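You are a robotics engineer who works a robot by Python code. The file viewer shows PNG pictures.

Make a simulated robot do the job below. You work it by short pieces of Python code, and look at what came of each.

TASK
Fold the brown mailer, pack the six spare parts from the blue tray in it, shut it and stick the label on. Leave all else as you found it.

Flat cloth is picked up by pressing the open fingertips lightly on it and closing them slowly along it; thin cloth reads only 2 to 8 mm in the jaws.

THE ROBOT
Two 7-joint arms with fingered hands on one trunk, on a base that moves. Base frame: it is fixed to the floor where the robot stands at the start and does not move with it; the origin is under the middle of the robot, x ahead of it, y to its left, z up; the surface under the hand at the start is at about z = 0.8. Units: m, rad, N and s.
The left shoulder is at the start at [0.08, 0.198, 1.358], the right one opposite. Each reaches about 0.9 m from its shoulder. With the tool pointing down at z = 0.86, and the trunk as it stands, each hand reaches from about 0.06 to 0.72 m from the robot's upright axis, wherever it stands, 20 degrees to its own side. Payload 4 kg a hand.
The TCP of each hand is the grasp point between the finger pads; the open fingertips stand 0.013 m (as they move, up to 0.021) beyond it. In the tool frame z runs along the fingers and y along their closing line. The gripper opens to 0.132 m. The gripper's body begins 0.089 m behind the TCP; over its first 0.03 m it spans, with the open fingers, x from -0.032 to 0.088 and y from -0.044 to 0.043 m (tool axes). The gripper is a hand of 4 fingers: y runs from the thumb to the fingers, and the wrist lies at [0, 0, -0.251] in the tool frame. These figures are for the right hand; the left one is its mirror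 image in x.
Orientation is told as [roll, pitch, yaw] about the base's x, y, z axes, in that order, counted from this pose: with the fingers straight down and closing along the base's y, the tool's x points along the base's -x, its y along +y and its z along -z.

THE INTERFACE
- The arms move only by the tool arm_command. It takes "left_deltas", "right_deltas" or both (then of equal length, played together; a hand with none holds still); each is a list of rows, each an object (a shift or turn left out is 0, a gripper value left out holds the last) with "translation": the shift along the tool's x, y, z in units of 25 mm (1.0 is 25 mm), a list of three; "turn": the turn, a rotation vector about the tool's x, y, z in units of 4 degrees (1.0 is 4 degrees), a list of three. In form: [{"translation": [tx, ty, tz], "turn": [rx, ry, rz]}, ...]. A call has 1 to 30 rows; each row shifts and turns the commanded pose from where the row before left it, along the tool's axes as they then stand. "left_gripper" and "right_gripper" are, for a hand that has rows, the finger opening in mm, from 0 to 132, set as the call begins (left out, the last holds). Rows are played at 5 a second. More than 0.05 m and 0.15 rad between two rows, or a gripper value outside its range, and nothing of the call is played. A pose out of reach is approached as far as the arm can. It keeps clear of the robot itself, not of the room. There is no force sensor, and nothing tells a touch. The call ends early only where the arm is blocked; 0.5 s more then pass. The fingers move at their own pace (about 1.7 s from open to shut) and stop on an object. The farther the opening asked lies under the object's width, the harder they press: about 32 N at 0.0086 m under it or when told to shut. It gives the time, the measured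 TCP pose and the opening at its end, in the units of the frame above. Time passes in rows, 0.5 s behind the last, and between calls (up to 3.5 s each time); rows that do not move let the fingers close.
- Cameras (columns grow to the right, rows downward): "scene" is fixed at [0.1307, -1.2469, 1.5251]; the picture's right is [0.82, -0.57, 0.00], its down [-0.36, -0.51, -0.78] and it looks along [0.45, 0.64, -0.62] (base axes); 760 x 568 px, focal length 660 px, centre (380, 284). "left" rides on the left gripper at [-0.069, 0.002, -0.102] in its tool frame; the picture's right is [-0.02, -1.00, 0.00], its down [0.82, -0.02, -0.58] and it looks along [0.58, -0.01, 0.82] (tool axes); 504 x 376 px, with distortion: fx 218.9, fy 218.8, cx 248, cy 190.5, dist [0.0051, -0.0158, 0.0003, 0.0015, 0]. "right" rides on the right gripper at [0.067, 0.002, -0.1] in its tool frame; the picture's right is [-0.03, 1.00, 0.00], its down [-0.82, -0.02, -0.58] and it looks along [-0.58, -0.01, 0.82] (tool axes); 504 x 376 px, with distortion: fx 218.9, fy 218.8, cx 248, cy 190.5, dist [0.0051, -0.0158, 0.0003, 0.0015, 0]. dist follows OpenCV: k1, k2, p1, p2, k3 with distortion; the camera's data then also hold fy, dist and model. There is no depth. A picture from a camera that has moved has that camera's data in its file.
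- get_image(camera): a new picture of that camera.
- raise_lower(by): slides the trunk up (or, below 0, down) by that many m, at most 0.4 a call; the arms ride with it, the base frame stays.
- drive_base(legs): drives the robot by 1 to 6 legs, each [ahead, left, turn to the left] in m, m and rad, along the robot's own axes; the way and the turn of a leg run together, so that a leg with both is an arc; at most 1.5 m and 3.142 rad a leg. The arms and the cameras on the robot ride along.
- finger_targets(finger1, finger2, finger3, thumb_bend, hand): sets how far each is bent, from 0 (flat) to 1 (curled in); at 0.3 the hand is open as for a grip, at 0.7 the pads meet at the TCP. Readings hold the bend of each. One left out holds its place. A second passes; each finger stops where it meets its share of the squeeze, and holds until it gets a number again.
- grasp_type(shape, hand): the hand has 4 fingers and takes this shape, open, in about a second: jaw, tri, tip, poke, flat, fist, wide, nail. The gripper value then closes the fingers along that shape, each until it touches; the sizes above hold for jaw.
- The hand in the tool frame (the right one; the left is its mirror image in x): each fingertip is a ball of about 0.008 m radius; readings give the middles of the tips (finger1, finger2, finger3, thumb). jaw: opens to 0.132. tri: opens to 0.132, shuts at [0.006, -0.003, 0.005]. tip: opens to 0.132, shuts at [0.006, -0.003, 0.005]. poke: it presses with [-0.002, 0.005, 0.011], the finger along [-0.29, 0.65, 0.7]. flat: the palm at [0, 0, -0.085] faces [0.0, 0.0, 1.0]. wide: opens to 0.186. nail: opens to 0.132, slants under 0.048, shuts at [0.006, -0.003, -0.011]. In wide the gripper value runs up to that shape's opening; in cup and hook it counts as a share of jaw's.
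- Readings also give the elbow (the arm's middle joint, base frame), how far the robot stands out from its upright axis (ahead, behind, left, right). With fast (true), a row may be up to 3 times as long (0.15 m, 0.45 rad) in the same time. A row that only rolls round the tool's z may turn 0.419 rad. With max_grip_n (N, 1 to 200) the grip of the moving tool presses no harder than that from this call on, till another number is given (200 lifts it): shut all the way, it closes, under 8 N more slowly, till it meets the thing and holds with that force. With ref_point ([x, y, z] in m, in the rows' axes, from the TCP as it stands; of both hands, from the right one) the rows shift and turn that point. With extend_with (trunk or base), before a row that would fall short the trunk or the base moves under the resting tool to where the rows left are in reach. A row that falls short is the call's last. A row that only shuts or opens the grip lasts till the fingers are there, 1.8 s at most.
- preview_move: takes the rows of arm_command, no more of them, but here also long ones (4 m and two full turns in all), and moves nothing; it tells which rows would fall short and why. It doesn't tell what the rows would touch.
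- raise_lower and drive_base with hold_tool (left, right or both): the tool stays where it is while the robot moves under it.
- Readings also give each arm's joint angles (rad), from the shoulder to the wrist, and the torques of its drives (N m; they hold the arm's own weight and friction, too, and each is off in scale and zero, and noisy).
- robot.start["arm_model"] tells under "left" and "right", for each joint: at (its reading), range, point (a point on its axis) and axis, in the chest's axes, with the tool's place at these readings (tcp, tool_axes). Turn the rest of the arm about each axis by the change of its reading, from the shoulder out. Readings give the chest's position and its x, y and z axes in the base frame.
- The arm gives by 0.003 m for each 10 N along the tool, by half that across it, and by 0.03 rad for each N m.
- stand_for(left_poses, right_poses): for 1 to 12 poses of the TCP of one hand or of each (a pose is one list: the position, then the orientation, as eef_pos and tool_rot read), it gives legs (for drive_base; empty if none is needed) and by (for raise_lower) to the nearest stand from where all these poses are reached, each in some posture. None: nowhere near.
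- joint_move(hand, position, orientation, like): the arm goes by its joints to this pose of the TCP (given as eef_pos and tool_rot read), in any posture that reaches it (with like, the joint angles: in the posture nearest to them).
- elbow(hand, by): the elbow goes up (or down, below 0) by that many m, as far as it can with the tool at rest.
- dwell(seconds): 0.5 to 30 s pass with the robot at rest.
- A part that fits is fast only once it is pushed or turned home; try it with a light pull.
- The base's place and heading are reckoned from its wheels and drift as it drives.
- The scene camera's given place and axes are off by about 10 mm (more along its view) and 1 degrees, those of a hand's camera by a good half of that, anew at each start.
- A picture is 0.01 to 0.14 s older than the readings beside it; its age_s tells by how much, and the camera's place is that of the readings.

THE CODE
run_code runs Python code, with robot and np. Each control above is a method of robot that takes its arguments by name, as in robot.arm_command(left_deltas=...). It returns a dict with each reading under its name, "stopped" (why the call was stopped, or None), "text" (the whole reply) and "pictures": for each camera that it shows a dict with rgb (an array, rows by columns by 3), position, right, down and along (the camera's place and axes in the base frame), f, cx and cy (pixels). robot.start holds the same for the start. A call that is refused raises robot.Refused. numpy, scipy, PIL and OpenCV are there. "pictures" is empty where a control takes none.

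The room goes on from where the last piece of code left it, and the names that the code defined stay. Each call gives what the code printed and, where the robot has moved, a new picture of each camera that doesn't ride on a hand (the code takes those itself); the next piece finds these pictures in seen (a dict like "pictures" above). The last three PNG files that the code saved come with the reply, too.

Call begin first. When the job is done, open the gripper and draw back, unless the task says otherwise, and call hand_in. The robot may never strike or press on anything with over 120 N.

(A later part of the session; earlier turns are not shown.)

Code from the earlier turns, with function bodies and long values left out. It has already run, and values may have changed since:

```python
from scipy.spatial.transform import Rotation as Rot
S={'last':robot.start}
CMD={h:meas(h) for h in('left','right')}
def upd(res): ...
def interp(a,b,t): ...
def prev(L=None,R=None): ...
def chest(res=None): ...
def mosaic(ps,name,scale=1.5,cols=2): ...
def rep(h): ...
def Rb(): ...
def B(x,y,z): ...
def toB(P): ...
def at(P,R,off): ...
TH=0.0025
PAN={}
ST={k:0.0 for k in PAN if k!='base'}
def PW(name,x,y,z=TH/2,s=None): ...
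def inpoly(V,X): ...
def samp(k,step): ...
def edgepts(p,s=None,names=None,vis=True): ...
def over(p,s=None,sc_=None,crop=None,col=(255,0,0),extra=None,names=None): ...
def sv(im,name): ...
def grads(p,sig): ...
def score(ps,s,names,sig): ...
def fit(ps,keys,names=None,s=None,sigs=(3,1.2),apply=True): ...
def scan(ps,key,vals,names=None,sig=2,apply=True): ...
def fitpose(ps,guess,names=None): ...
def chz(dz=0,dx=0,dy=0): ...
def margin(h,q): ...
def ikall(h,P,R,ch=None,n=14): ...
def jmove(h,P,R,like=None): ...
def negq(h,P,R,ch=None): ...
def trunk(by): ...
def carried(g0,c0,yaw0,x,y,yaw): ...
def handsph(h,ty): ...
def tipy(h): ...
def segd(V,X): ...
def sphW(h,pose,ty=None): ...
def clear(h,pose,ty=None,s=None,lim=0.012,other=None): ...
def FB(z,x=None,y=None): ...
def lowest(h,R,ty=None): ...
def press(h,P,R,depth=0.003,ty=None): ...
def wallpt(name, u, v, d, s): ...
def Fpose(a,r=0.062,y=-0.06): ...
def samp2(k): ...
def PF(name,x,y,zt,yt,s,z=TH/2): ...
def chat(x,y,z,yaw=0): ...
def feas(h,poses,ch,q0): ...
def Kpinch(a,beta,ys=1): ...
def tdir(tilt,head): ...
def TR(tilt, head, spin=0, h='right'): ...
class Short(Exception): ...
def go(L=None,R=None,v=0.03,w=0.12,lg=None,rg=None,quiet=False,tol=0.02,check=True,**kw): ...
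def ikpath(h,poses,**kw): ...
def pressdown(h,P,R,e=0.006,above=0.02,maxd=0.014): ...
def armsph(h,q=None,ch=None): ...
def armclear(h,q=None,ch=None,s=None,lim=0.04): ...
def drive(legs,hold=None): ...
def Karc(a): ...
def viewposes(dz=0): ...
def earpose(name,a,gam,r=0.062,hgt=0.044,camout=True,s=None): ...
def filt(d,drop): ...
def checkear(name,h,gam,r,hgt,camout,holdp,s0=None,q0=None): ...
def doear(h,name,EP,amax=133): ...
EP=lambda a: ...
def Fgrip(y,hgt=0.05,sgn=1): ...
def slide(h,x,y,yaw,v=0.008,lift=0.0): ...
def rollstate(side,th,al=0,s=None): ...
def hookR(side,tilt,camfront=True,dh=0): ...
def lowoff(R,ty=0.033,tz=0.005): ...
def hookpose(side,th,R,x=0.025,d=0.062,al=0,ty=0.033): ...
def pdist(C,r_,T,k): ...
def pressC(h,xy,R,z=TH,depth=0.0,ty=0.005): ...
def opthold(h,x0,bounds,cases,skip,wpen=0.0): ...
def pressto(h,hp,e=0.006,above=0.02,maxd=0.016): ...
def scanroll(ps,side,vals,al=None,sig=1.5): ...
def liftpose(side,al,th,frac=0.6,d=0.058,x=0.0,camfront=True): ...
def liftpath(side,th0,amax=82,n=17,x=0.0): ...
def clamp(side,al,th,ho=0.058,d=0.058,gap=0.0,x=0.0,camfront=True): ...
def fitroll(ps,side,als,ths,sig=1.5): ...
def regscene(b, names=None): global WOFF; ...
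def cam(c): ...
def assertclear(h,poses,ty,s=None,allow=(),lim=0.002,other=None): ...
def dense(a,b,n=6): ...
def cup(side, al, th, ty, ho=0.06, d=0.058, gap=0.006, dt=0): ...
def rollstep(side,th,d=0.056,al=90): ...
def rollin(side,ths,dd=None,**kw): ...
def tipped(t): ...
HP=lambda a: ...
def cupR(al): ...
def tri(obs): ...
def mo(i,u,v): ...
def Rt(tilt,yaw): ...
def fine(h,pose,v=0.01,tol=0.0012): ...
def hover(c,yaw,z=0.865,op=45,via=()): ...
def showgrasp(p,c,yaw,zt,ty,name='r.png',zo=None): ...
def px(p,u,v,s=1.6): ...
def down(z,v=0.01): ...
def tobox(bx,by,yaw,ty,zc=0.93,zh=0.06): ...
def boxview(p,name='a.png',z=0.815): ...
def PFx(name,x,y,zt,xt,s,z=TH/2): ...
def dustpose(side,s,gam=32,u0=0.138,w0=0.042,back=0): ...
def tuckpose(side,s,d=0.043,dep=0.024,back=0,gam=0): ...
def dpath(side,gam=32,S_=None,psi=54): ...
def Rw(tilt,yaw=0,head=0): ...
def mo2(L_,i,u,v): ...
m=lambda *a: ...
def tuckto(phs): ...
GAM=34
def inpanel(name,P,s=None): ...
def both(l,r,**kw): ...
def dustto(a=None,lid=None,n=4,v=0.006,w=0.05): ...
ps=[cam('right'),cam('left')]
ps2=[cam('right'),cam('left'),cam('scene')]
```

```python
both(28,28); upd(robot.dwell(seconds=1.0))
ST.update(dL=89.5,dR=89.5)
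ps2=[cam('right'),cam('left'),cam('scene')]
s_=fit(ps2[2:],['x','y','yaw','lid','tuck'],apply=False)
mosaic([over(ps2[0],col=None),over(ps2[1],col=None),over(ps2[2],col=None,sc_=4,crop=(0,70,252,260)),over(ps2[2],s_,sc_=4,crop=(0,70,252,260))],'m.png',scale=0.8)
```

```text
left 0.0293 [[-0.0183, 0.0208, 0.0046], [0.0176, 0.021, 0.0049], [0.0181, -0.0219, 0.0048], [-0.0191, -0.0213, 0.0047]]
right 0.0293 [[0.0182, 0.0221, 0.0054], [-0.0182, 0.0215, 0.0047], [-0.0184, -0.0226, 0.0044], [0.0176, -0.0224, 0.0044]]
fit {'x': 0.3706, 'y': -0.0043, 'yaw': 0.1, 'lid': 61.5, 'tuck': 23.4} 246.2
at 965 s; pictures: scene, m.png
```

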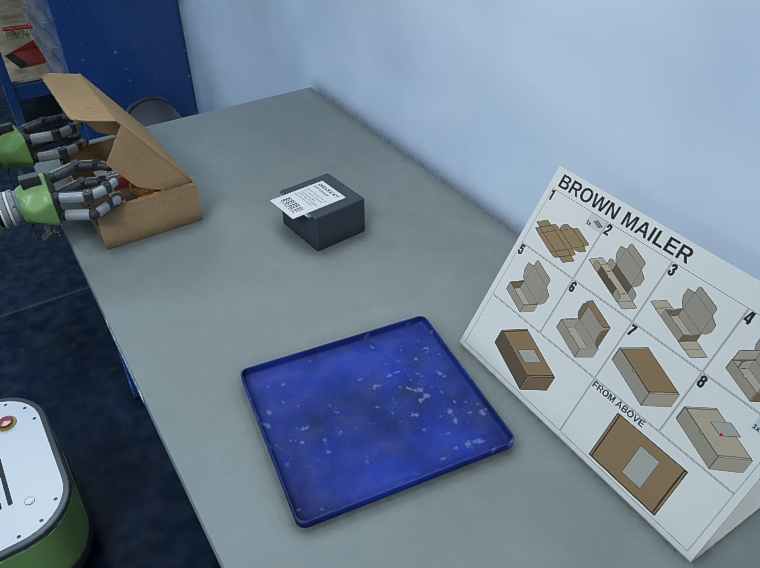

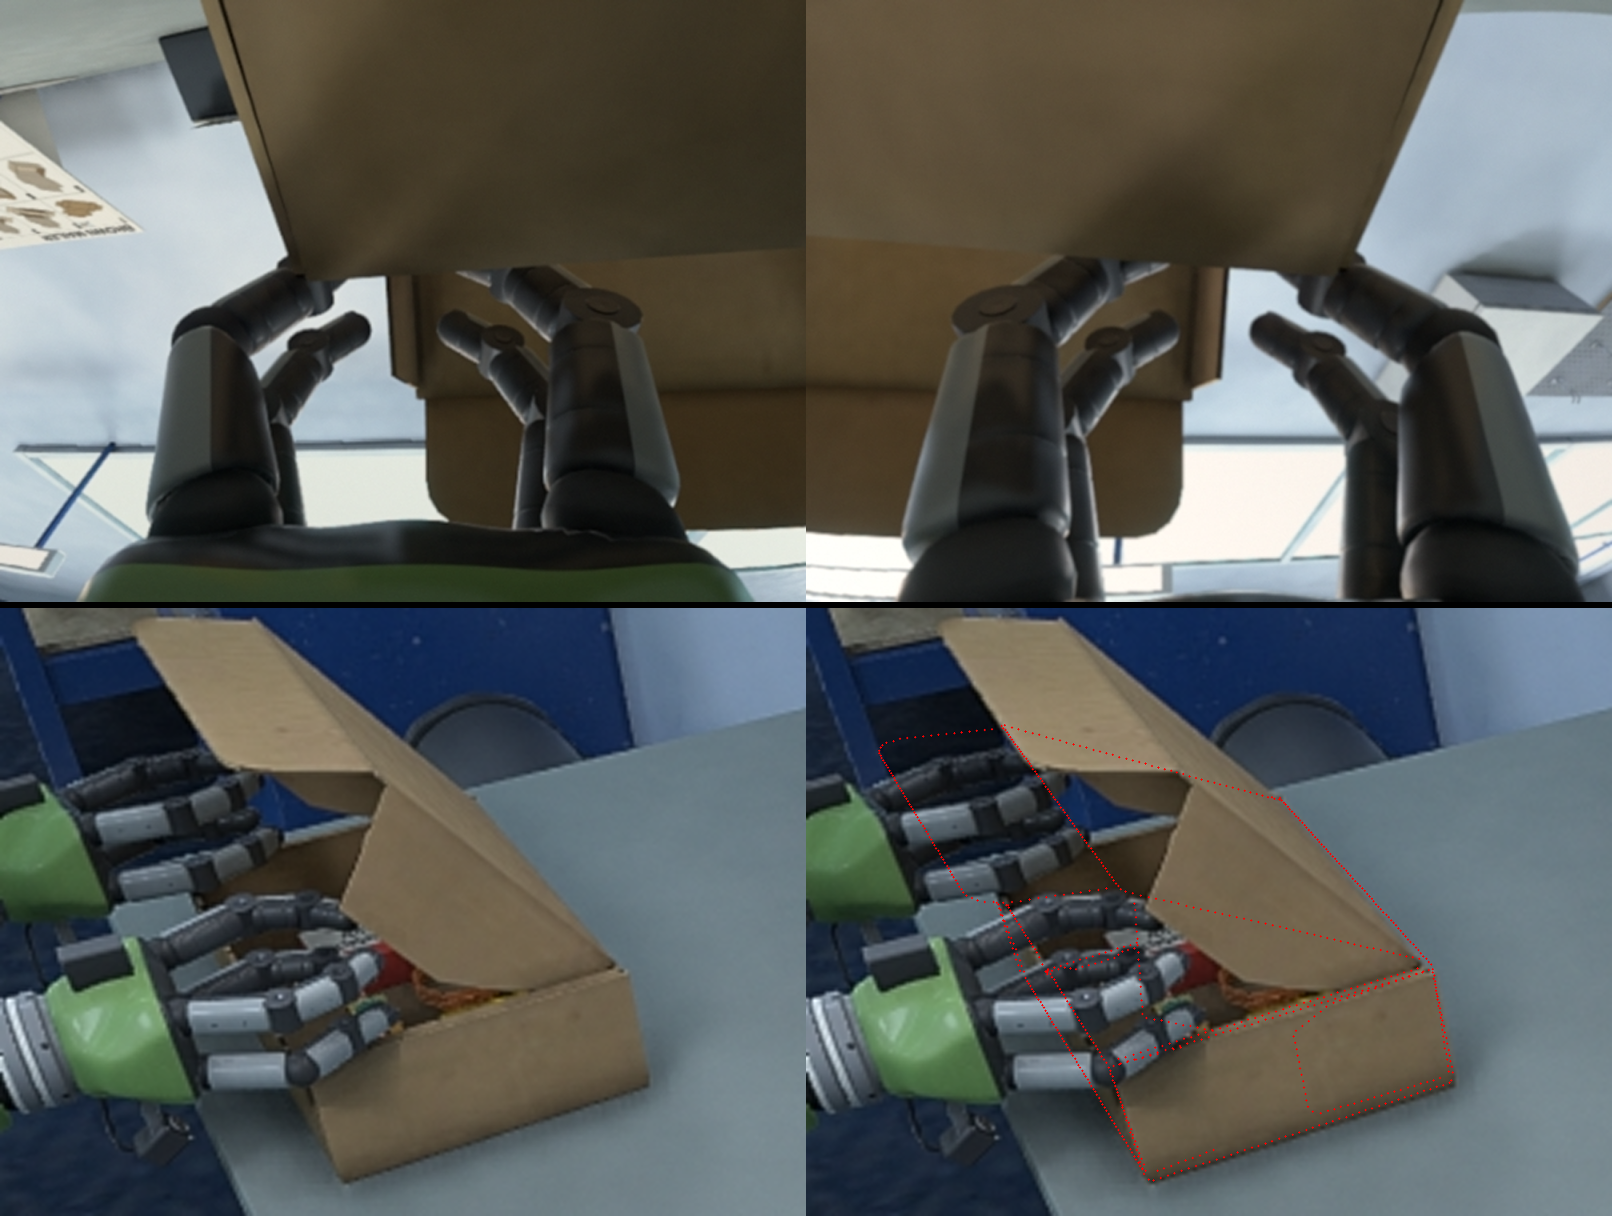

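```python
best=max(((score(ps2,{**ST,'lid':l,'tuck':t},None,3),l,t) for l in range(28,50,2) for t in (36,40,44))); print(best)
ST.update(lid=best[1],tuck=best[2])
fit(ps2,['x','y','yaw','K','lid','tuck','dL','dR'])
upd(robot.dwell(seconds=3)); ps3=[cam('right'),cam('left'),cam('scene')]
s_=fit(ps3,['lid','tuck'],apply=False)
mosaic([over(ps3[0]),over(ps3[1]),over(ps3[2],col=None,sc_=8,crop=(90,130,216,225)),over(ps3[2],sc_=4,crop=(0,70,252,260))],'m.png',scale=0.8)
```

```text
(np.float64(738.8548816687395), 36, 44)
fit {'x': 0.3721, 'y': -0.0038, 'yaw': -0.7, 'K': 89.0, 'lid': 36.1, 'tuck': 41.9, 'dL': 87.2, 'dR': 86.9} 727.3
fit {'lid': 36.3, 'tuck': 40.4} 729.3
at 968 s; pictures: scene, m.png
```

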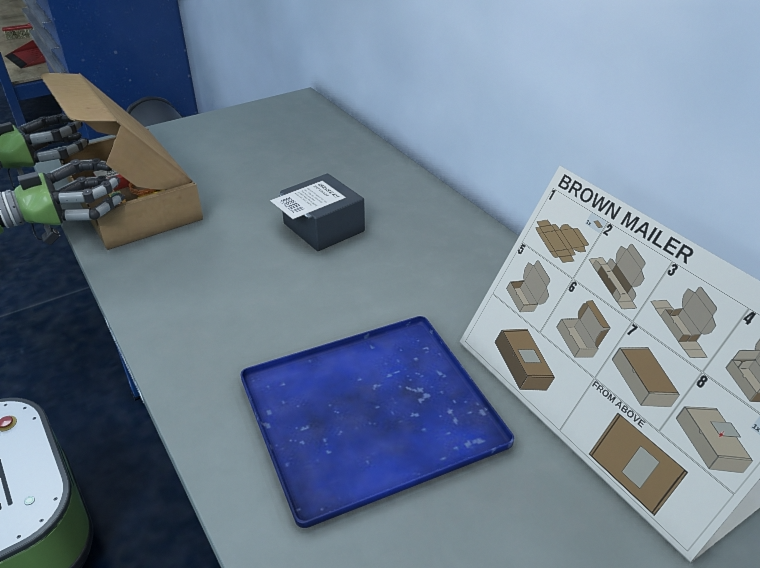

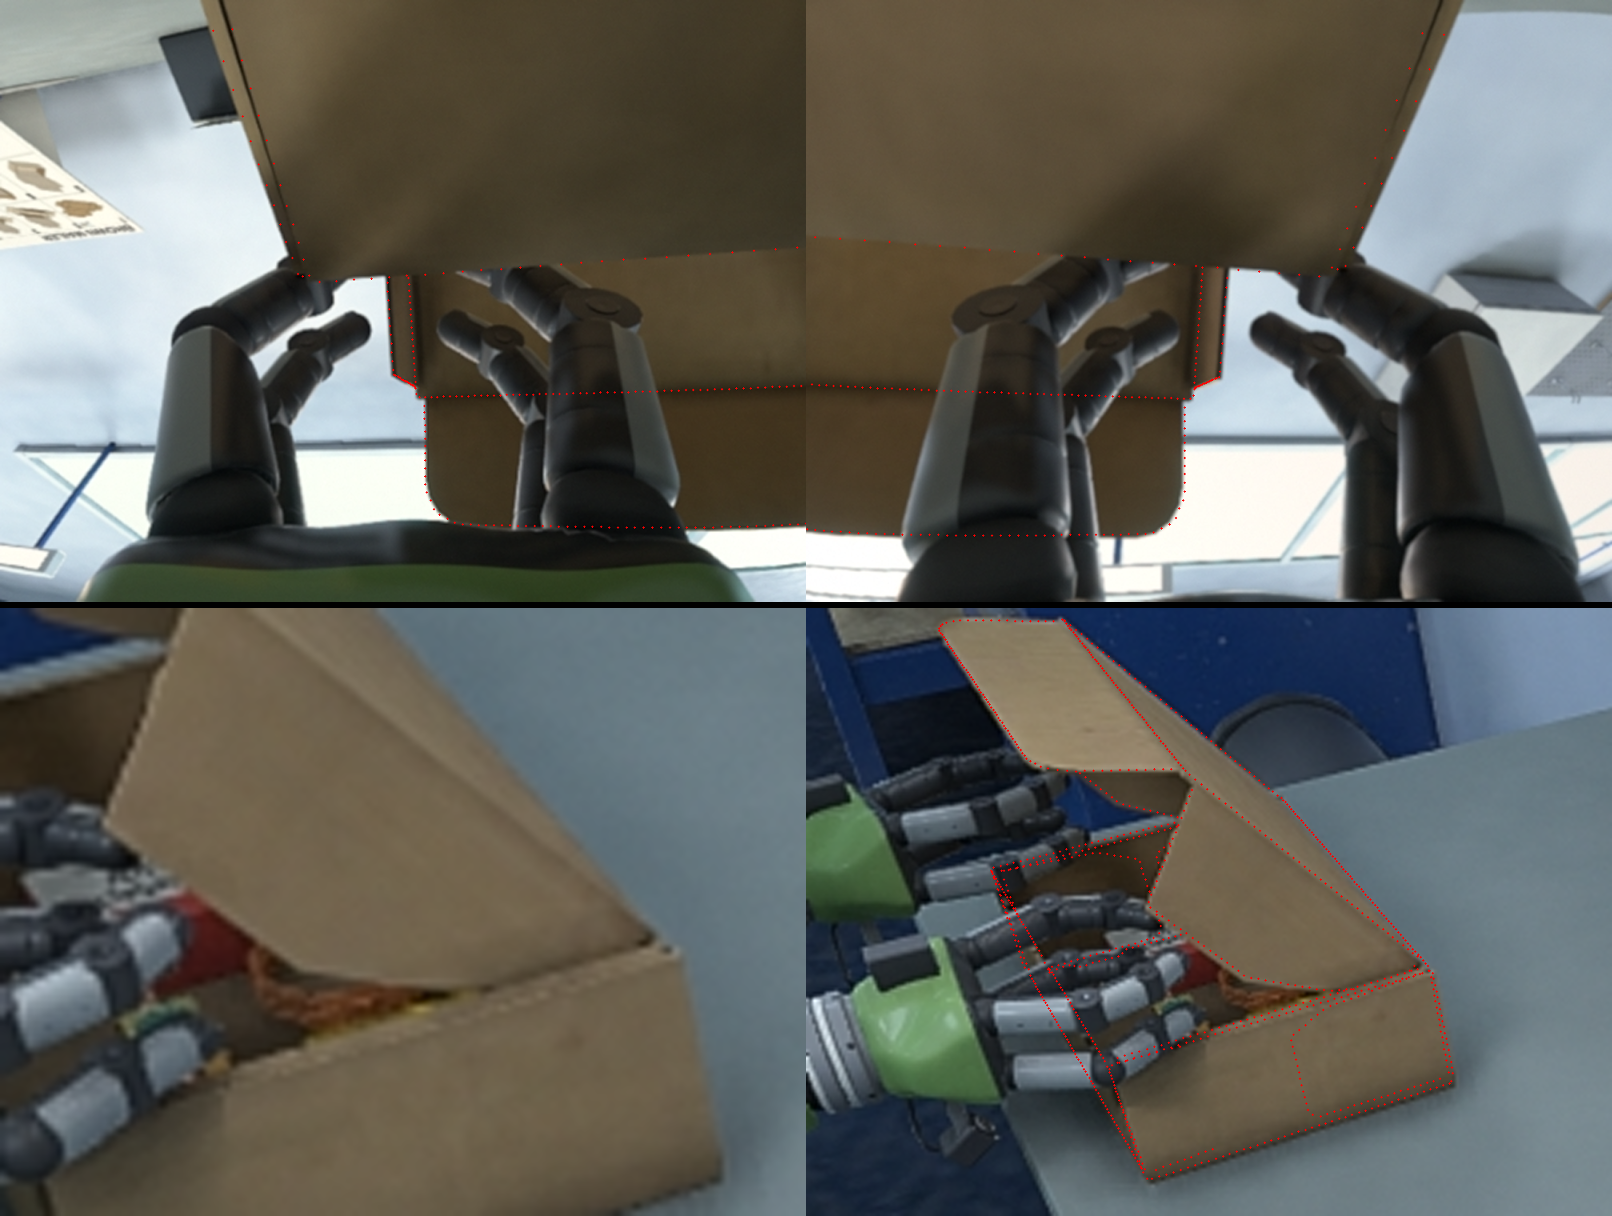

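```python
ST.update(K=88.0,lid=37.2,x=0.371)
p1,R1=CMD['left']; p2,R2=CMD['right']
try:
    go(L=(p1+np.array([-0.03,0,0.004]),R1),R=(p2+np.array([-0.03,0,0.004]),R2),v=0.01,quiet=True)
    go(L=(p1+np.array([-0.03,0.10,0.02]),R1),R=(p2+np.array([-0.03,-0.10,0.02]),R2),v=0.02)
except Short as e: print(e)
print(S['last']['left_elbow'],S['last']['right_elbow'])
print(clear('left',CMD['left'],lim=0.03),clear('right',CMD['right'],lim=0.03))
```

```text
left [0.2907 0.2164 0.9412] rpy [101.4  83.9 -74.9] err mm [-1.  -1.5  2.4] deg [-0.   0.   0.5] grip 0.0293 q [ 0.08 -1.04  1.63  0.05 -2.86 -1.12  1.99]
right [ 0.2882 -0.2237  0.9388] rpy [ 100.2  -84.  -105. ] err mm [-0.5  1.5  0. ] deg [ 0.   0.2 -0.3] grip 0.0293 q [-0.   -0.41 -0.21  1.76 -2.8  -0.53  1.62]
[-0.1109, 0.1876, 1.2014] [-0.2239, -0.2037, 1.0938]
{} {}
at 973 s; pictures: scene
```

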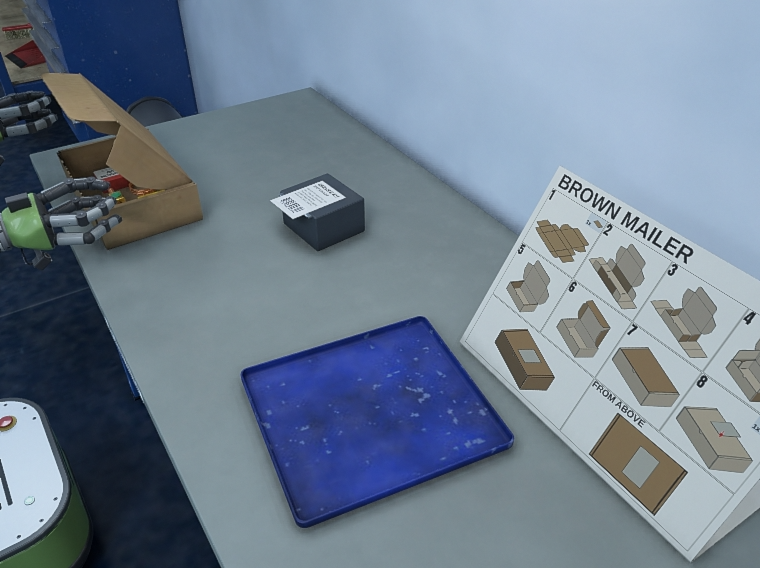

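```python
def Rh(h,tilt,head=0,spin=0):
    R=Rw(tilt,0 if h=='right' else 180,head); return R@Rot.from_euler('z',spin,degrees=True).as_matrix()
PLN={}
for h,sy in(('left',1),('right',-1)):
    W=[(np.array([0.31,sy*0.235,0.945]),Rh(h,82,sy*15)),(np.array([0.36,sy*0.25,0.97]),Rh(h,55,sy*12)),(np.array([0.39,sy*0.25,1.0]),Rh(h,20,0))]
    W_=[CMD[h]]+W; allp=sum([dense(W_[i],W_[i+1],7) for i in range(3)],[])
    w,m_,qs=feas(h,allp,chest(),S['last'][h+'_joint angles']); print(h,round(w,4),np.round(m_,2),[np.round(qs[i],1).tolist() for i in(6,13,20)])
    print([c for c in (clear(h,p_,0.023,lim=0.02) for p_ in allp) if c]); PLN[h]=W
t=prev(L=PLN['left'],R=PLN['right'])
```

```text
left 0.0031 [1.72 0.02 0.02 0.02 0.02 1.2  1.02] [[-0.1, -1.1, 1.4, 0.6, -2.3, -0.7, 1.2], [0.1, -1.1, 1.6, 1.0, -0.1, -0.5, -1.1], [0.1, -0.5, 1.6, 0.6, 0.6, -1.7, -1.2]]
[]
right 0.0 [1.66 0.63 0.24 0.67 0.05 0.74 1.37] [[-0.2, -0.4, -0.1, 1.9, -1.6, -0.6, 0.4], [0.0, -0.5, 0.4, 1.9, 0.0, -1.0, -1.0], [0.1, -0.1, 0.7, 1.4, 0.8, -2.1, -0.9]]
[]
left hand would fall short: row 2 (row 2: joint 2, 3 at its end (1 is at the shoulder); short by 0.057 m and 0.471 rad; another posture of the arm reaches the last pose; with extend_with the robot looks for a place from which the rows are in reach)
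left fingertips at the last pose, as now bent (base frame): [[0.375, 0.23, 0.99], [0.408, 0.23, 1.002], [0.408, 0.273, 1.002], [0.374, 0.273, 0.989]]
right fingertips at the last pose, as now bent (base frame): [[0.374, -0.229, 0.989], [0.408, -0.229, 1.001], [0.408, -0.273, 1.001], [0.374, -0.274, 0.989]]
at 973 s; pictures: scene
```

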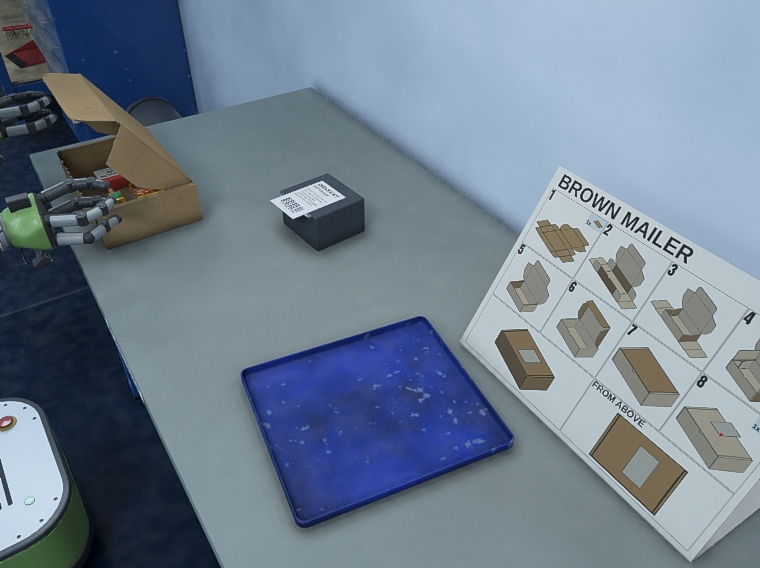

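```python
for h,sy in(('left',1),('right',-1)):
    W=[(np.array([0.38,sy*0.25,0.95]),Rh(h,84,sy*12)),(np.array([0.43,sy*0.26,0.97]),Rh(h,58,sy*14)),(np.array([0.42,sy*0.25,1.0]),Rh(h,20,0))]
    W_=[CMD[h]]+W; allp=sum([dense(W_[i],W_[i+1],7) for i in range(3)],[])
    w,m_,qs=feas(h,allp,chest(),S['last'][h+'_joint angles']); print(h,round(w,4),np.round(m_,2),[np.round(qs[i],1).tolist() for i in(6,13,20)])
    print([c for c in (clear(h,p_,0.023,lim=0.02) for p_ in allp) if c]); PLN[h]=W
t=prev(L=PLN['left'],R=PLN['right'])
if 'every row' in t:
    for i in range(3): go(L=PLN['left'][i],R=PLN['right'][i],v=0.02,w=0.1)
```

```text
left 0.0031 [1.73 0.13 0.02 0.02 0.02 1.27 1.02] [[0.0, -0.8, 1.6, 0.1, -2.7, -0.7, 1.5], [0.1, -0.8, 1.6, 0.5, -0.3, -0.4, -1.0], [0.1, -0.3, 1.6, 0.4, 0.5, -1.6, -1.2]]
[]
right 0.0 [1.76 0.4  0.08 0.42 0.05 1.23 1.37] [[-0.0, -0.3, -0.0, 1.7, -1.9, -0.3, 0.5], [0.0, -0.7, 1.3, 0.9, -0.2, -0.6, -0.9], [0.1, -0.3, 1.6, 0.5, 0.5, -1.6, -1.2]]
[]
left hand would fall short: row 2 (row 2: joint 3 at its end (1 is at the shoulder); short by 0.024 m and 0.209 rad; another posture of the arm reaches the last pose; with extend_with the robot looks for a place from which the rows are in reach)
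left fingertips at the last pose, as now bent (base frame): [[0.405, 0.23, 0.99], [0.438, 0.23, 1.002], [0.438, 0.273, 1.002], [0.404, 0.273, 0.989]]
right fingertips at the last pose, as now bent (base frame): [[0.404, -0.229, 0.988], [0.438, -0.229, 1.001], [0.438, -0.273, 1.001], [0.404, -0.274, 0.988]]
at 973 s; pictures: scene
```

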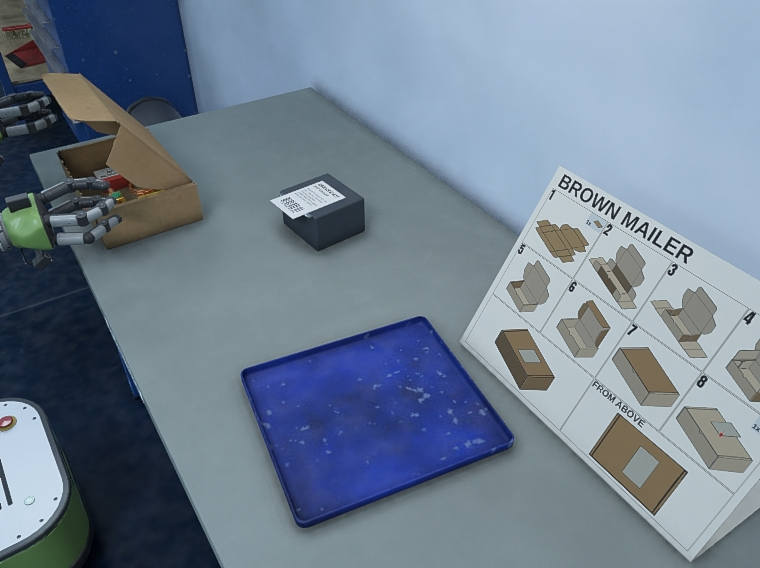

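```python
go(L=PLN['left'][0],R=PLN['right'][0],v=0.02,w=0.1)
r_=upd(robot.elbow(hand='left',by=-0.10)); print(r_['left_elbow'],r_['left_joint angles']); 
for hd in(14,28):
    WW={h:[(np.array([0.41,sy*0.28,0.96]),Rh(h,75,sy*hd)),(np.array([0.43,sy*0.28,0.98]),Rh(h,50,sy*hd)),(np.array([0.42,sy*0.25,1.0]),Rh(h,20,0))] for h,sy in(('left',1),('right',-1))}
    t=prev(L=WW['left'],R=WW['right'])
    W_=[CMD['left']]+WW['left']; print([c for c in (clear('left',p_,0.023,lim=0.02) for p_ in sum([dense(W_[i],W_[i+1],7) for i in range(3)],[])) if c])
```

```text
left [0.3794 0.2474 0.9502] rpy [   1.9   83.8 -166.4] err mm [-0.6 -2.6  0.2] deg [-0.3  0.2 -0.3] grip 0.0293 q [ 0.03 -0.87  1.57  0.22 -2.66 -0.67  1.5 ]
right [ 0.3812 -0.2511  0.9503] rpy [  0.6 -84.3 -12.7] err mm [ 1.2 -1.1  0.3] deg [ 0.  -0.3 -0.1] grip 0.0293 q [-0.02 -0.25 -0.1   1.71 -1.92 -0.3   0.53]
[-0.15, 0.1851, 1.0961] [0.031, -0.607, 0.614, 1.288, -2.278, -0.272, 0.88]
every row is in reach
left fingertips at the last pose, as now bent (base frame): [[0.405, 0.23, 0.989], [0.438, 0.23, 1.002], [0.438, 0.273, 1.002], [0.404, 0.273, 0.989]]
right fingertips at the last pose, as now bent (base frame): [[0.404, -0.229, 0.989], [0.438, -0.229, 1.001], [0.438, -0.273, 1.001], [0.404, -0.274, 0.988]]
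[]
every row is in reach
left fingertips at the last pose, as now bent (base frame): [[0.405, 0.23, 0.99], [0.438, 0.23, 1.002], [0.438, 0.273, 1.002], [0.404, 0.273, 0.989]]
right fingertips at the last pose, as now bent (base frame): [[0.404, -0.229, 0.989], [0.438, -0.229, 1.001], [0.438, -0.273, 1.001], [0.404, -0.274, 0.989]]
[]
at 976 s; pictures: scene
```

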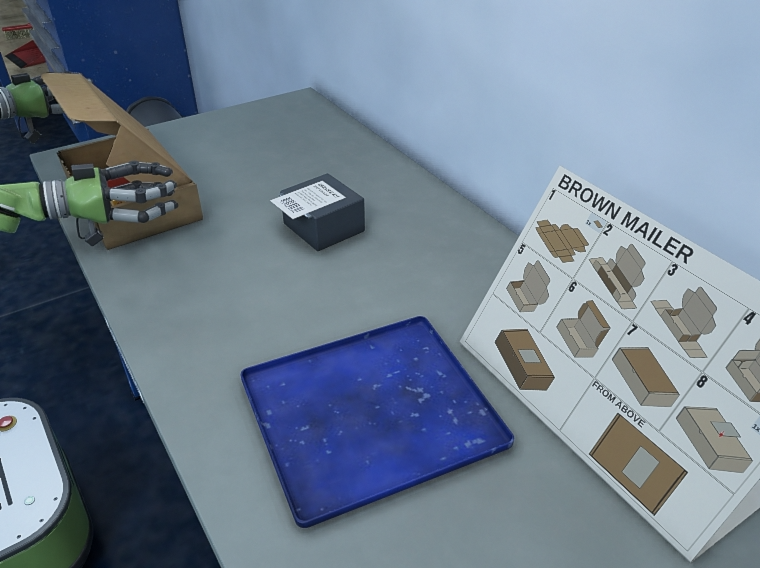

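```python
WW={h:[(np.array([0.41,sy*0.28,0.96]),Rh(h,75,sy*20)),(np.array([0.43,sy*0.28,0.98]),Rh(h,50,sy*20)),(np.array([0.42,sy*0.25,1.0]),Rh(h,20,0))] for h,sy in(('left',1),('right',-1))}
go(L=WW['left'],R=WW['right'],v=0.02,w=0.1)
# side views: camera on the outer side, looking inward
VL=(B(-0.01,0.235,0.19),FB([0.1,-0.3,-0.95],x=[0,-1,0])); VR=(B(-0.01,-0.235,0.19),FB([0.1,0.3,-0.95],x=[0,-1,0]))
for h,V in(('left',VL),('right',VR)): assertclear(h,dense(CMD[h],V,8),0.023,lim=0.01)
go(L=VL,R=VR,v=0.02,w=0.14); upd(robot.dwell(seconds=0.5))
ps=[cam('right'),cam('left'),cam('scene')]
fit(ps[:2],['x','y','yaw','F','K','lid','tuck']); regscene(ps[2])
mosaic([over(ps[0],col=None),over(ps[1],col=None),over(ps[0]),over(ps[1])],'m.png',scale=0.8)
```

```text
left [0.4203 0.2498 1.0013] rpy [   0.    19.8 -179.9] err mm [ 0.3 -0.2  1.3] deg [-0.   0.2  0.1] grip 0.0293 q [ 0.14 -0.27  1.38  0.67  0.58 -1.72 -1.18]
right [ 0.42   -0.2508  1.0002] rpy [ -0.1 -19.9  -0.1] err mm [ 0.  -0.8  0.2] deg [-0.1  0.1 -0.1] grip 0.0293 q [ 0.11 -0.19  1.09  0.98  0.64 -1.87 -1.07]
left [0.3659 0.2325 0.9899] rpy [-6.1 17.5 87.4] err mm [ 1.1  1.2 -0.1] deg [-0.2  0.2 -0.1] grip 0.0293 q [ 0.26 -0.15  1.26  0.67  1.1  -2.19 -2.6 ]
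right [ 0.3599 -0.2387  0.9884] rpy [ -6.3 -17.4  91.2] err mm [ 0.6 -0.  -1.6] deg [ 0.1 -0.   0. ] grip 0.0293 q [ 0.26 -0.13  1.04  0.97  1.2  -2.33 -2.44]
fit {'x': 0.3726, 'y': -0.0065, 'yaw': -0.8, 'F': 85.1, 'K': 90.1, 'lid': 35.2, 'tuck': 40.0} 705.3
fit {'x': 0.3732, 'y': -0.0029, 'yaw': -1.1} 429.5
scene offset [-0.0022 -0.0053  0.    ]
at 983 s; pictures: scene, m.png
```

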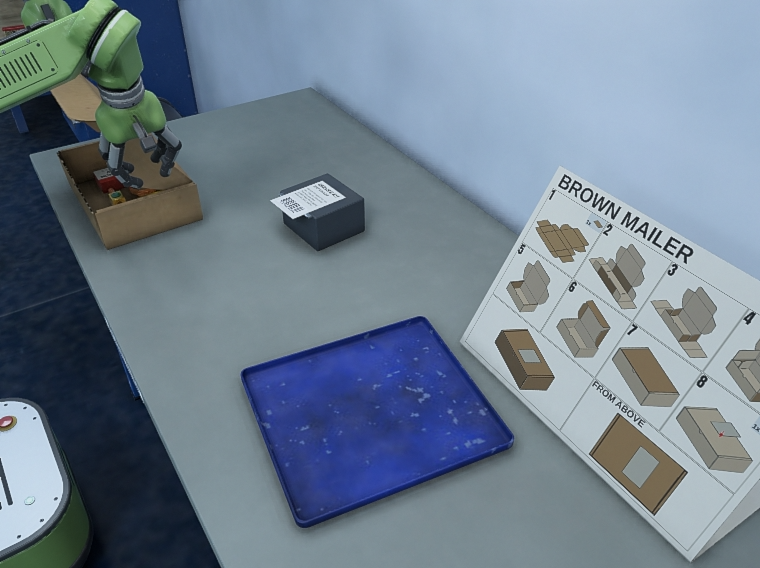

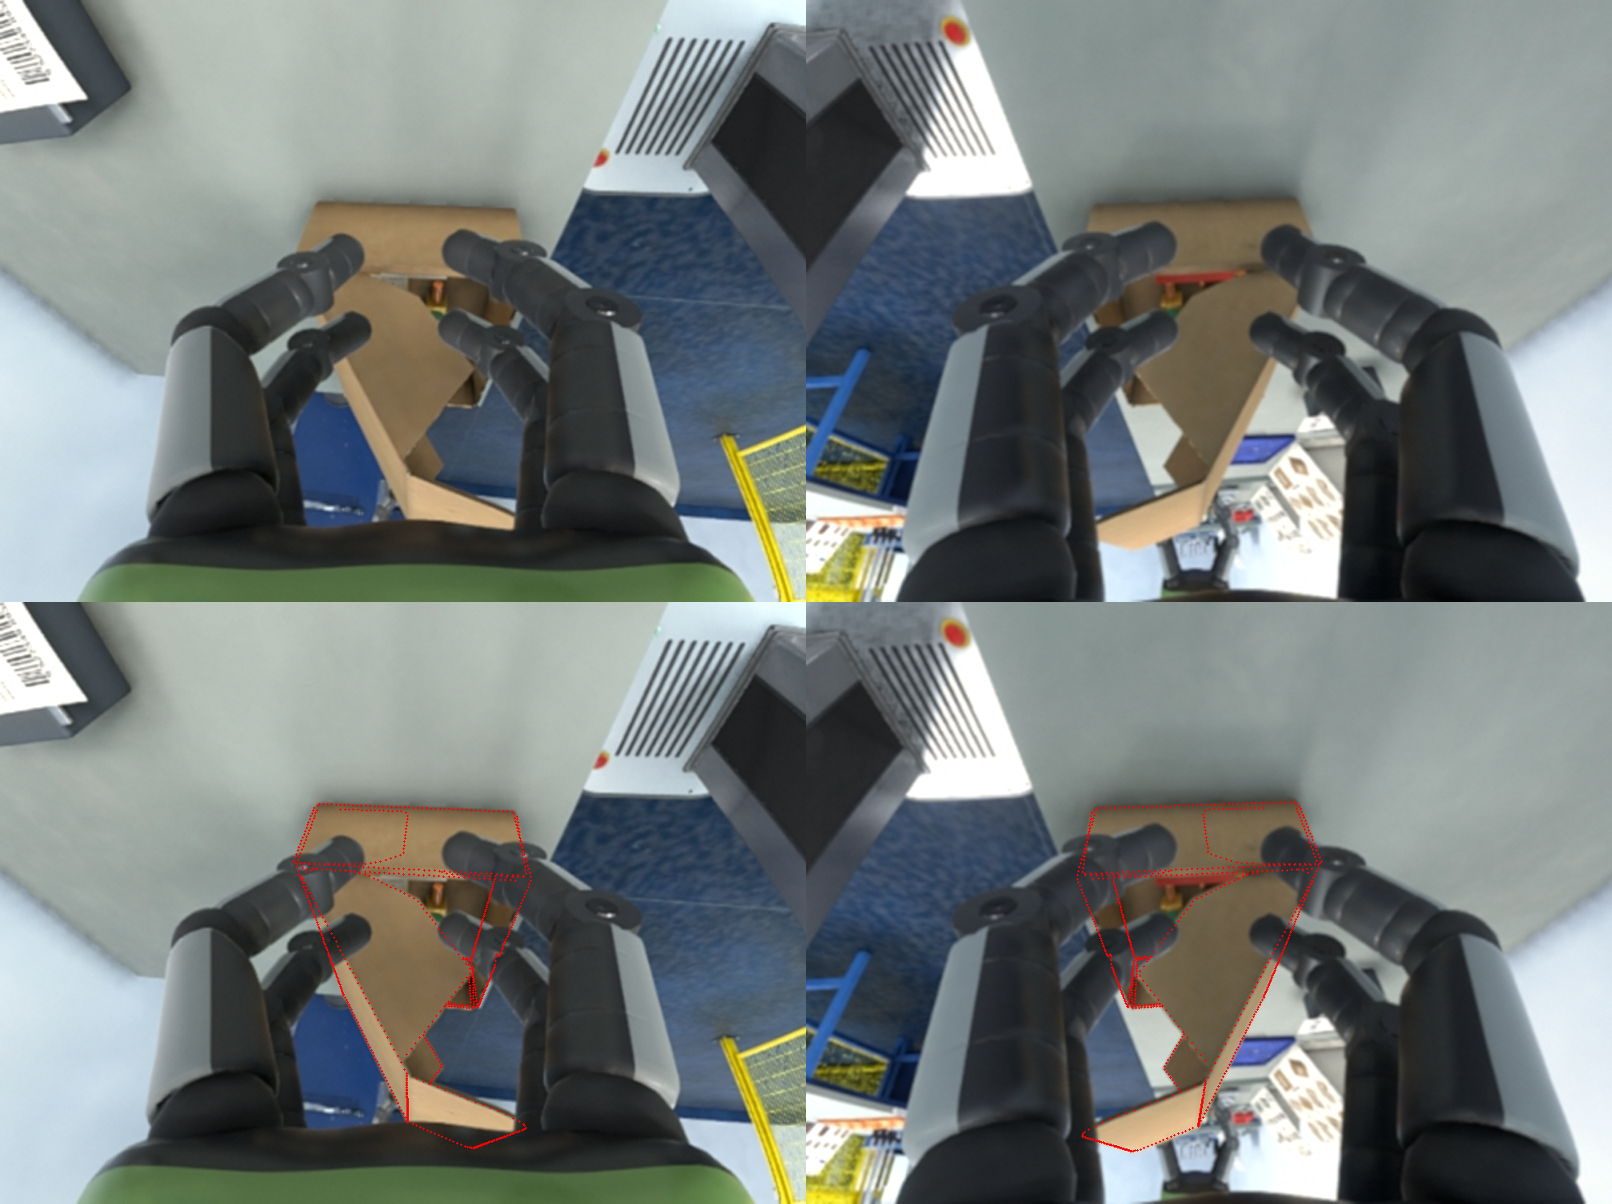

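```python
both(110,110)
ps=[cam('right'),cam('left')]
ST.update(F=88,K=88,lid=37.2)
fit(ps,['x','y','yaw','lid','tuck']); fit(ps,['x','y','yaw','F','K','lid','tuck'],apply=False); regscene(cam('scene'))
def pdist(h,pose,ty,name,s):
    C,r_,nm=sphW(h,pose,ty); Q=inpanel(name,C,s); dz=Q[:,2]-TH/2; ins=inpoly(PAN[name][3],Q[:,:2])
    d=np.where(ins,-dz,np.hypot(segd(PAN[name][3],Q[:,:2]),dz))-r_-TH/2; i=d.argmin(); return d[i],nm[i],Q[i]
def sψ(psi,phi,s=None):
    s=s or ST; return {**s,'lid':psi+90-s['K'],'tuck':phi,'dL':89,'dR':89}
RL=lambda: FB([0.0,-0.34,-0.94],x=[0,-1,0])
def lidpush(s,bx=0.042,by=0.0,gap=0.0):
    z=0.30; R=RL()
    for _ in range(60):
        d,n_,Q=pdist('left',(B(bx,by,z),R),0.006,'lid',s); z-=(d-gap)*0.9
        if abs(d-gap)<5e-5: break
    return (B(bx,by,z),R),n_,Q[0]-0.17
def tuckpush(s,d,tilt,gap=0.0,y=0.0):
    R=Rt(tilt,0); return at(PW('tuck',0.3495+d,y,-0.008-gap,s),R,np.array([-0.018,0,0.005]))
UP=[(35,41,0.058,20),(45,44,0.056,20),(47,62,0.054,22),(50,80,0.052,27),(54,95,0.052,32),(56,103,0.052,35),(61,103,0.052,35),(66,103,0.05,35),(71,101,0.036,35)]
LL=[];RR=[]
for psi,phi,d,tl in UP:
    s=sψ(psi,phi); l,n_,u=lidpush(s); r=tuckpush(s,d,tl); LL.append(l); RR.append(r)
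    tip=toB(PW('tuck',0.422,0,0,s))
    print(psi,phi,'L',np.round(l[0],3),n_,round(u,3),'R',np.round(r[0],3),clear('right',r,0.038,s,lim=0.012,other=(l,0.006)),'tip',np.round(tip[[0,2]],4))
for h,P_ in(('left',LL),('right',RR)):
    w,m_,qs=feas(h,P_,chest(),negq(h,*P_[0])); print(h,round(w,4),np.round(m_,2),np.round(qs[0],2),np.round(qs[-1],2))
    if h=='left': QL=qs
    else: QR=qs
for i in(0,4,8):
    A=armsph('left',QL[i]); B_=armsph('right',QR[i]); print('arm gap',(np.linalg.norm(A[:,None,:3]-B_[None,:,:3],axis=2)-A[:,3,None]-B_[None,:,3]).min().round(3))
```

```text
left 0.1091 [[-0.018, 0.063, 0.0045], [0.0181, 0.062, 0.0059], [0.018, -0.0636, 0.0048], [-0.0195, -0.0631, 0.0055]]
right 0.1092 [[0.0182, 0.0634, 0.0051], [-0.0174, 0.062, 0.0046], [-0.0182, -0.0637, 0.005], [0.0181, -0.0628, 0.0068]]
fit {'x': 0.3697, 'y': -0.0063, 'yaw': -0.7, 'lid': 37.4, 'tuck': 39.9} 1018.6
fit {'x': 0.3724, 'y': -0.006, 'yaw': -0.8, 'F': 84.9, 'K': 90.2, 'lid': 35.0, 'tuck': 40.0} 1040.2
fit {'x': 0.3702, 'y': -0.0058, 'yaw': -1.0} 430.1
scene offset [-0.0027 -0.0058  0.    ]
35 41 L [ 0.412 -0.007  1.005] f0d 0.147 R [ 0.288 -0.005  1.048] {'tuck': 'f1T -0'} tip [-0.0788  0.2455]
45 44 L [ 0.412 -0.007  0.969] f0d 0.118 R [ 0.263 -0.005  1.015] {'tuck': 'f1T -1'} tip [-0.1052  0.2091]
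47 62 L [ 0.412 -0.007  0.964] f0d 0.114 R [ 0.26  -0.005  0.991] {'tuck': 'f1T -1'} tip [-0.106   0.1797]
50 80 L [ 0.412 -0.007  0.956] f0d 0.108 R [ 0.262 -0.005  0.965] {'tuck': 'f1T -1'} tip [-0.0996  0.1494]
54 95 L [ 0.412 -0.007  0.947] f0d 0.101 R [ 0.266 -0.005  0.94 ] {'tuck': 'f1T -0'} tip [-0.0894  0.1237]
56 103 L [ 0.412 -0.007  0.942] f0d 0.098 R [ 0.27  -0.005  0.929] {'tuck': 'f1T -0'} tip [-0.0817  0.1128]
61 103 L [ 0.412 -0.007  0.933] f0d 0.092 R [ 0.266 -0.005  0.913] {'tuck': 'f1T -0'} tip [-0.0839  0.0974]
66 103 L [ 0.412 -0.007  0.926] f0T 0.068 R [ 0.264 -0.005  0.899] {'tuck': 'f1T -0'} tip [-0.0848  0.0818]
71 101 L [ 0.412 -0.007  0.919] f0T 0.065 R [ 0.262 -0.005  0.898] {'tuck': 'f2T -0'} tip [-0.0868  0.0665]
left 0.0 [1.65 1.47 0.9  0.81 1.72 0.63 0.72] [-0.22  0.32  0.67  0.88  1.14 -2.23 -2.05] [-0.22  0.37  0.45  0.85  0.97 -1.94 -2.29]
right 0.0 [1.1  0.43 0.19 1.08 2.34 0.75 2.66] [-0.6  -0.58  1.47  1.11  0.52 -2.12 -0.29] [-0.77 -0.7   1.04  1.25 -0.06 -1.38 -0.3 ]
arm gap 0.053
arm gap 0.021
arm gap 0.03
at 986 s; pictures: scene
```

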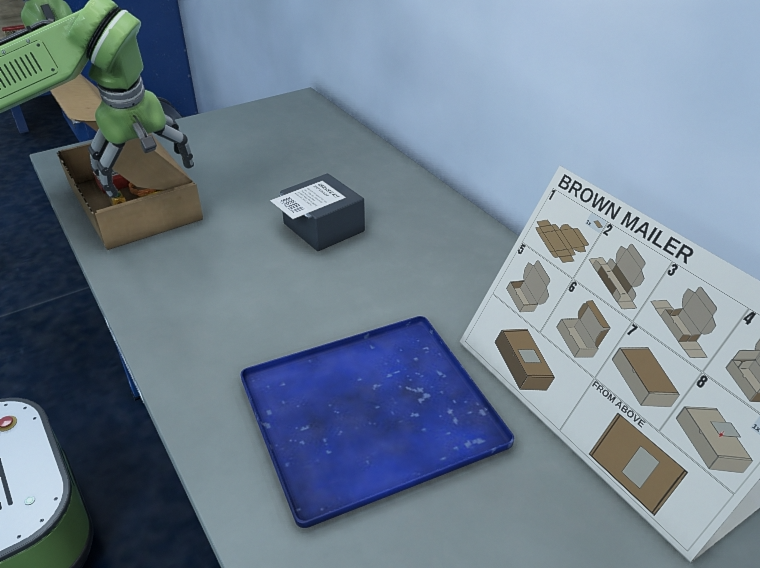

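```python
ST.update(x=0.3718,y=-0.0061,yaw=-0.75,F=86,K=89.5,lid=35.7,tuck=40)
RL=lambda: FB([0.0,-0.47,-0.88],x=[0,-1,0])
LBX,LBY=0.057,0.015
def Uposes(psi,phi,d,tl,gl=0.0,gr=0.0):
    s=sψ(psi,phi); l,n_,u=lidpush(s,LBX,LBY,gl); return l,tuckpush(s,d,tl,gr,y=-0.005),s,(n_,round(u,3))
LL=[];RR=[]
for u_ in UP:
    l,r,s,inf=Uposes(*u_); LL.append(l); RR.append(r); print(u_,np.round(l[0],3),inf,clear('left',l,0.006,s,lim=0.012))
QQ={}
for h,P_ in(('left',LL),('right',RR)):
    w,m_,qs=feas(h,P_,chest(),negq(h,*P_[0])); QQ[h]=qs; print(h,round(w,4),np.round(m_,2))
for i in(0,4,8):
    A=armsph('left',QQ['left'][i]); B_=armsph('right',QQ['right'][i]); print('arm gap',(np.linalg.norm(A[:,None,:3]-B_[None,:,:3],axis=2)-A[:,3,None]-B_[None,:,3]).min().round(3))
both(0,60,max_grip_n=25)
l0=(LL[0][0]+np.array([0.012,0,0.02]),LL[0][1]); r0=(RR[0][0]+np.array([0,0,0.018]),RR[0][1])
WL=[(np.array([0.44,0.20,1.03]),RL()),(np.array([0.45,0.10,1.03]),RL()),l0]
WR=[(np.array([0.33,-0.23,1.06]),interp(CMD['right'],r0,0.6)[1]),(np.array([0.30,-0.15,1.075]),r0[1]),r0]
for h,W,ty in(('left',WL,0.006),('right',WR,0.038)):
    W_=[CMD[h]]+W; allp=sum([dense(W_[i],W_[i+1],7) for i in range(3)],[]); assertclear(h,allp,ty,lim=0.008)
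go(L=WL,R=WR,v=0.02,w=0.12); upd(robot.dwell(seconds=0.5))
ps=[cam('right'),cam('left'),cam('scene')]
mosaic([over(ps[0]),over(ps[1])],'m.png',scale=0.8)
```

```text
(35, 41, 0.058, 20) [0.427 0.008 0.987] (np.str_('f0d'), np.float64(0.121)) {'lid': 'f0d 0'}
(45, 44, 0.056, 20) [0.427 0.008 0.957] (np.str_('f0d'), np.float64(0.097)) {'lid': 'f0d 0'}
(47, 62, 0.054, 22) [0.427 0.008 0.953] (np.str_('f0d'), np.float64(0.093)) {'lid': 'f0d 0'}
(50, 80, 0.052, 27) [0.427 0.008 0.946] (np.str_('f0d'), np.float64(0.088)) {'lid': 'f0d 0'}
(54, 95, 0.052, 32) [0.427 0.008 0.939] (np.str_('f0d'), np.float64(0.083)) {'lid': 'f0d 0'}
(56, 103, 0.052, 35) [0.427 0.008 0.935] (np.str_('f0d'), np.float64(0.08)) {'lid': 'f0d 0'}
(61, 103, 0.052, 35) [0.427 0.008 0.927] (np.str_('f0d'), np.float64(0.075)) {'lid': 'f0d 0'}
(66, 103, 0.05, 35) [0.427 0.008 0.921] (np.str_('f0T'), np.float64(0.052)) {'lid': 'f0T 0'}
(71, 101, 0.036, 35) [0.427 0.008 0.916] (np.str_('f0T'), np.float64(0.049)) {'lid': 'f0T 0'}
left 0.0 [1.74 1.51 0.85 0.75 1.65 0.76 0.57]
right 0.0 [1.11 0.6  0.5  1.01 2.22 0.55 2.66]
arm gap 0.086
arm gap 0.043
arm gap 0.053
left 0.0 [[-0.0177, 0.0041, 0.0048], [0.0179, 0.0048, 0.0056], [0.0182, -0.0038, 0.0044], [-0.0194, -0.0054, 0.0044]]
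right 0.0597 [[0.0179, 0.0378, 0.0049], [-0.0173, 0.0382, 0.0053], [-0.0179, -0.0384, 0.0051], [0.0169, -0.0386, 0.0045]]
left [0.4411 0.0087 1.0086] rpy [-0.2 28.2 89. ] err mm [2.2 0.8 1.8] deg [-0.1 -0.2 -0.2] grip 0.0 q [-0.12  0.33  1.    0.36  1.14 -1.98 -2.35]
right [ 0.2902 -0.0094  1.0661] rpy [  0.  -20.1  -0.9] err mm [ 1.9  0.6 -0.2] deg [-0.  -0.1 -0.1] grip 0.0597 q [-0.59 -0.56  1.5   1.15  0.6  -2.25 -0.23]
at 997 s; pictures: scene, m.png
```

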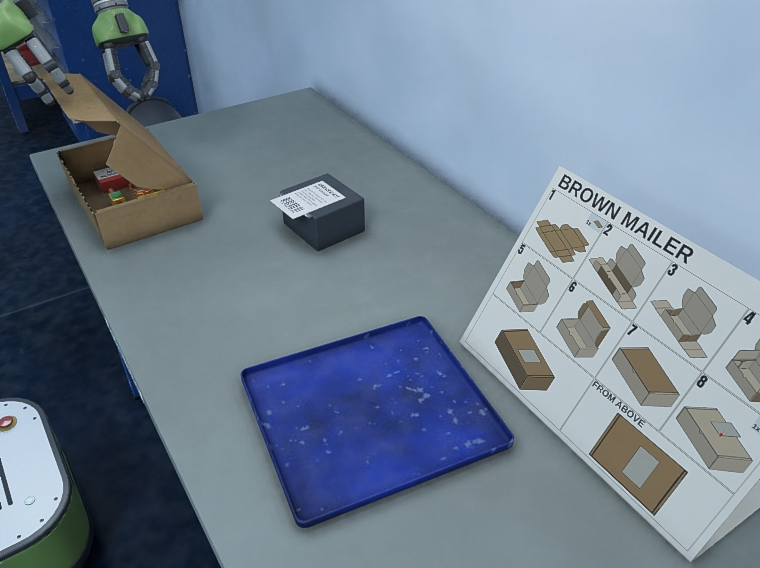

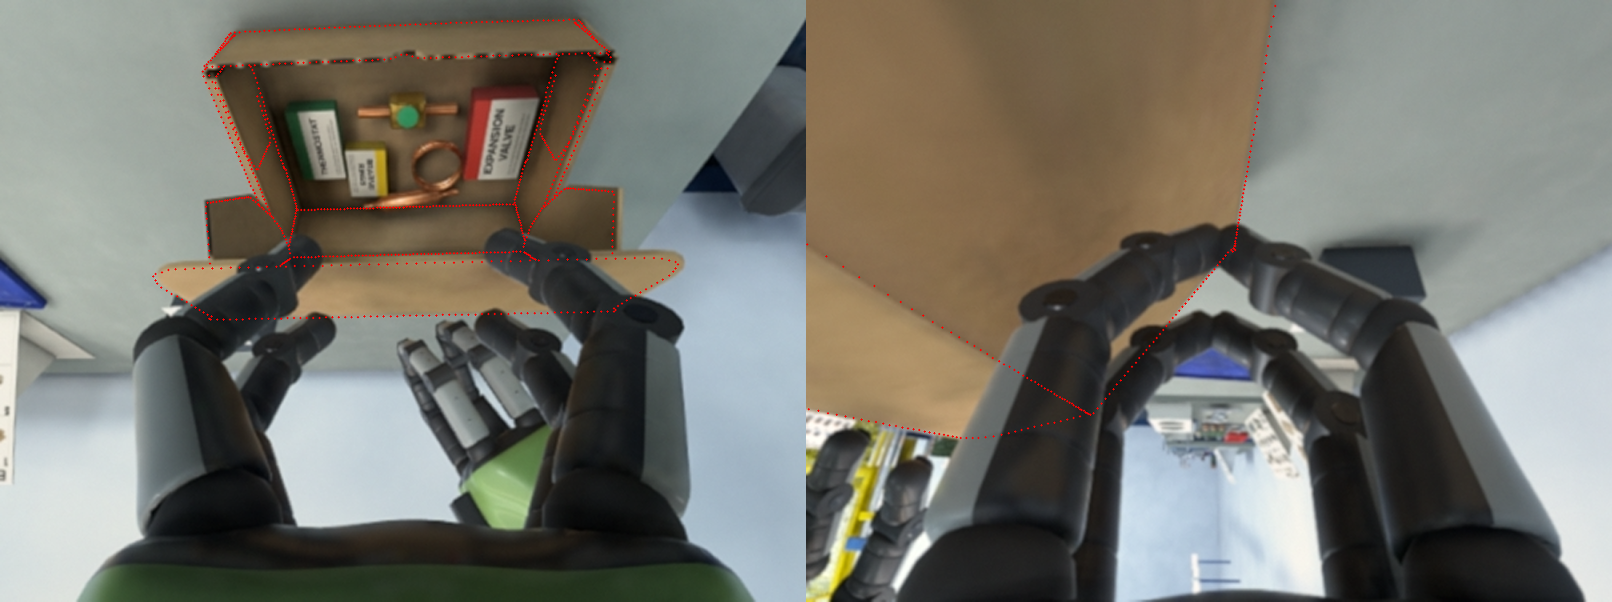

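```python
def Ugo(steps,v=0.005):
    L_=[];R_=[]
    for u_ in steps:
        l,r,s,inf=Uposes(*u_); L_.append(l); R_.append(r)
    go(L=L_,R=R_,v=v,w=0.05,quiet=True); upd(robot.dwell(seconds=0.5)); rep('left'); rep('right'); return s
def Ulook(s,keys=('x','y','yaw','lid','tuck'),apply=False):
    ps=[cam('right'),cam('left'),cam('scene')]
    s_=fit(ps,list(keys),s=s,apply=apply); print('psi',round(s_['lid']+s_['K']-90,1),'tuck tip x,z',np.round(toB(PW('tuck',0.422,0,0,s_))[[0,2]],4))
    mosaic([over(ps[0],col=None),over(ps[0],s_),over(ps[2],col=None,sc_=4,crop=(0,70,252,260)),over(ps[2],s_,sc_=4,crop=(0,70,252,260))],'m.png',scale=0.8); return s_
s=Ugo([(35,41,0.058,20,0.002,0.004),(40,42,0.057,20,0,0.002),(45,46,0.056,20),(47,62,0.054,22)])
s_=Ulook(s)
```

```text
left cmd [0.4269 0.0079 0.9526] err [-1.   0.3  0.8] rot [-0.2 -0.2 -0.2] tipz [0.9408 0.9569 0.9582 0.9403] w 0.0 tq [1.42, 21.73, 8.15, 9.37, 0.34, 0.12, -0.01]
right cmd [ 0.26   -0.0096  0.9912] err [-2.   0.5  0.5] rot [-0.2  0.1  0. ] tipz [0.9804 0.9941 0.9938 0.9813] w 0.0606 tq [-0.03, 5.77, 14.61, 8.33, -0.28, -0.06, 0.01]
fit {'x': 0.3704, 'y': -0.0042, 'yaw': -0.8, 'lid': 47.6, 'tuck': 63.7} 981.3
psi 47.1 tuck tip x,z [-0.1068  0.1775]
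at 1002 s; pictures: scene, m.png
```

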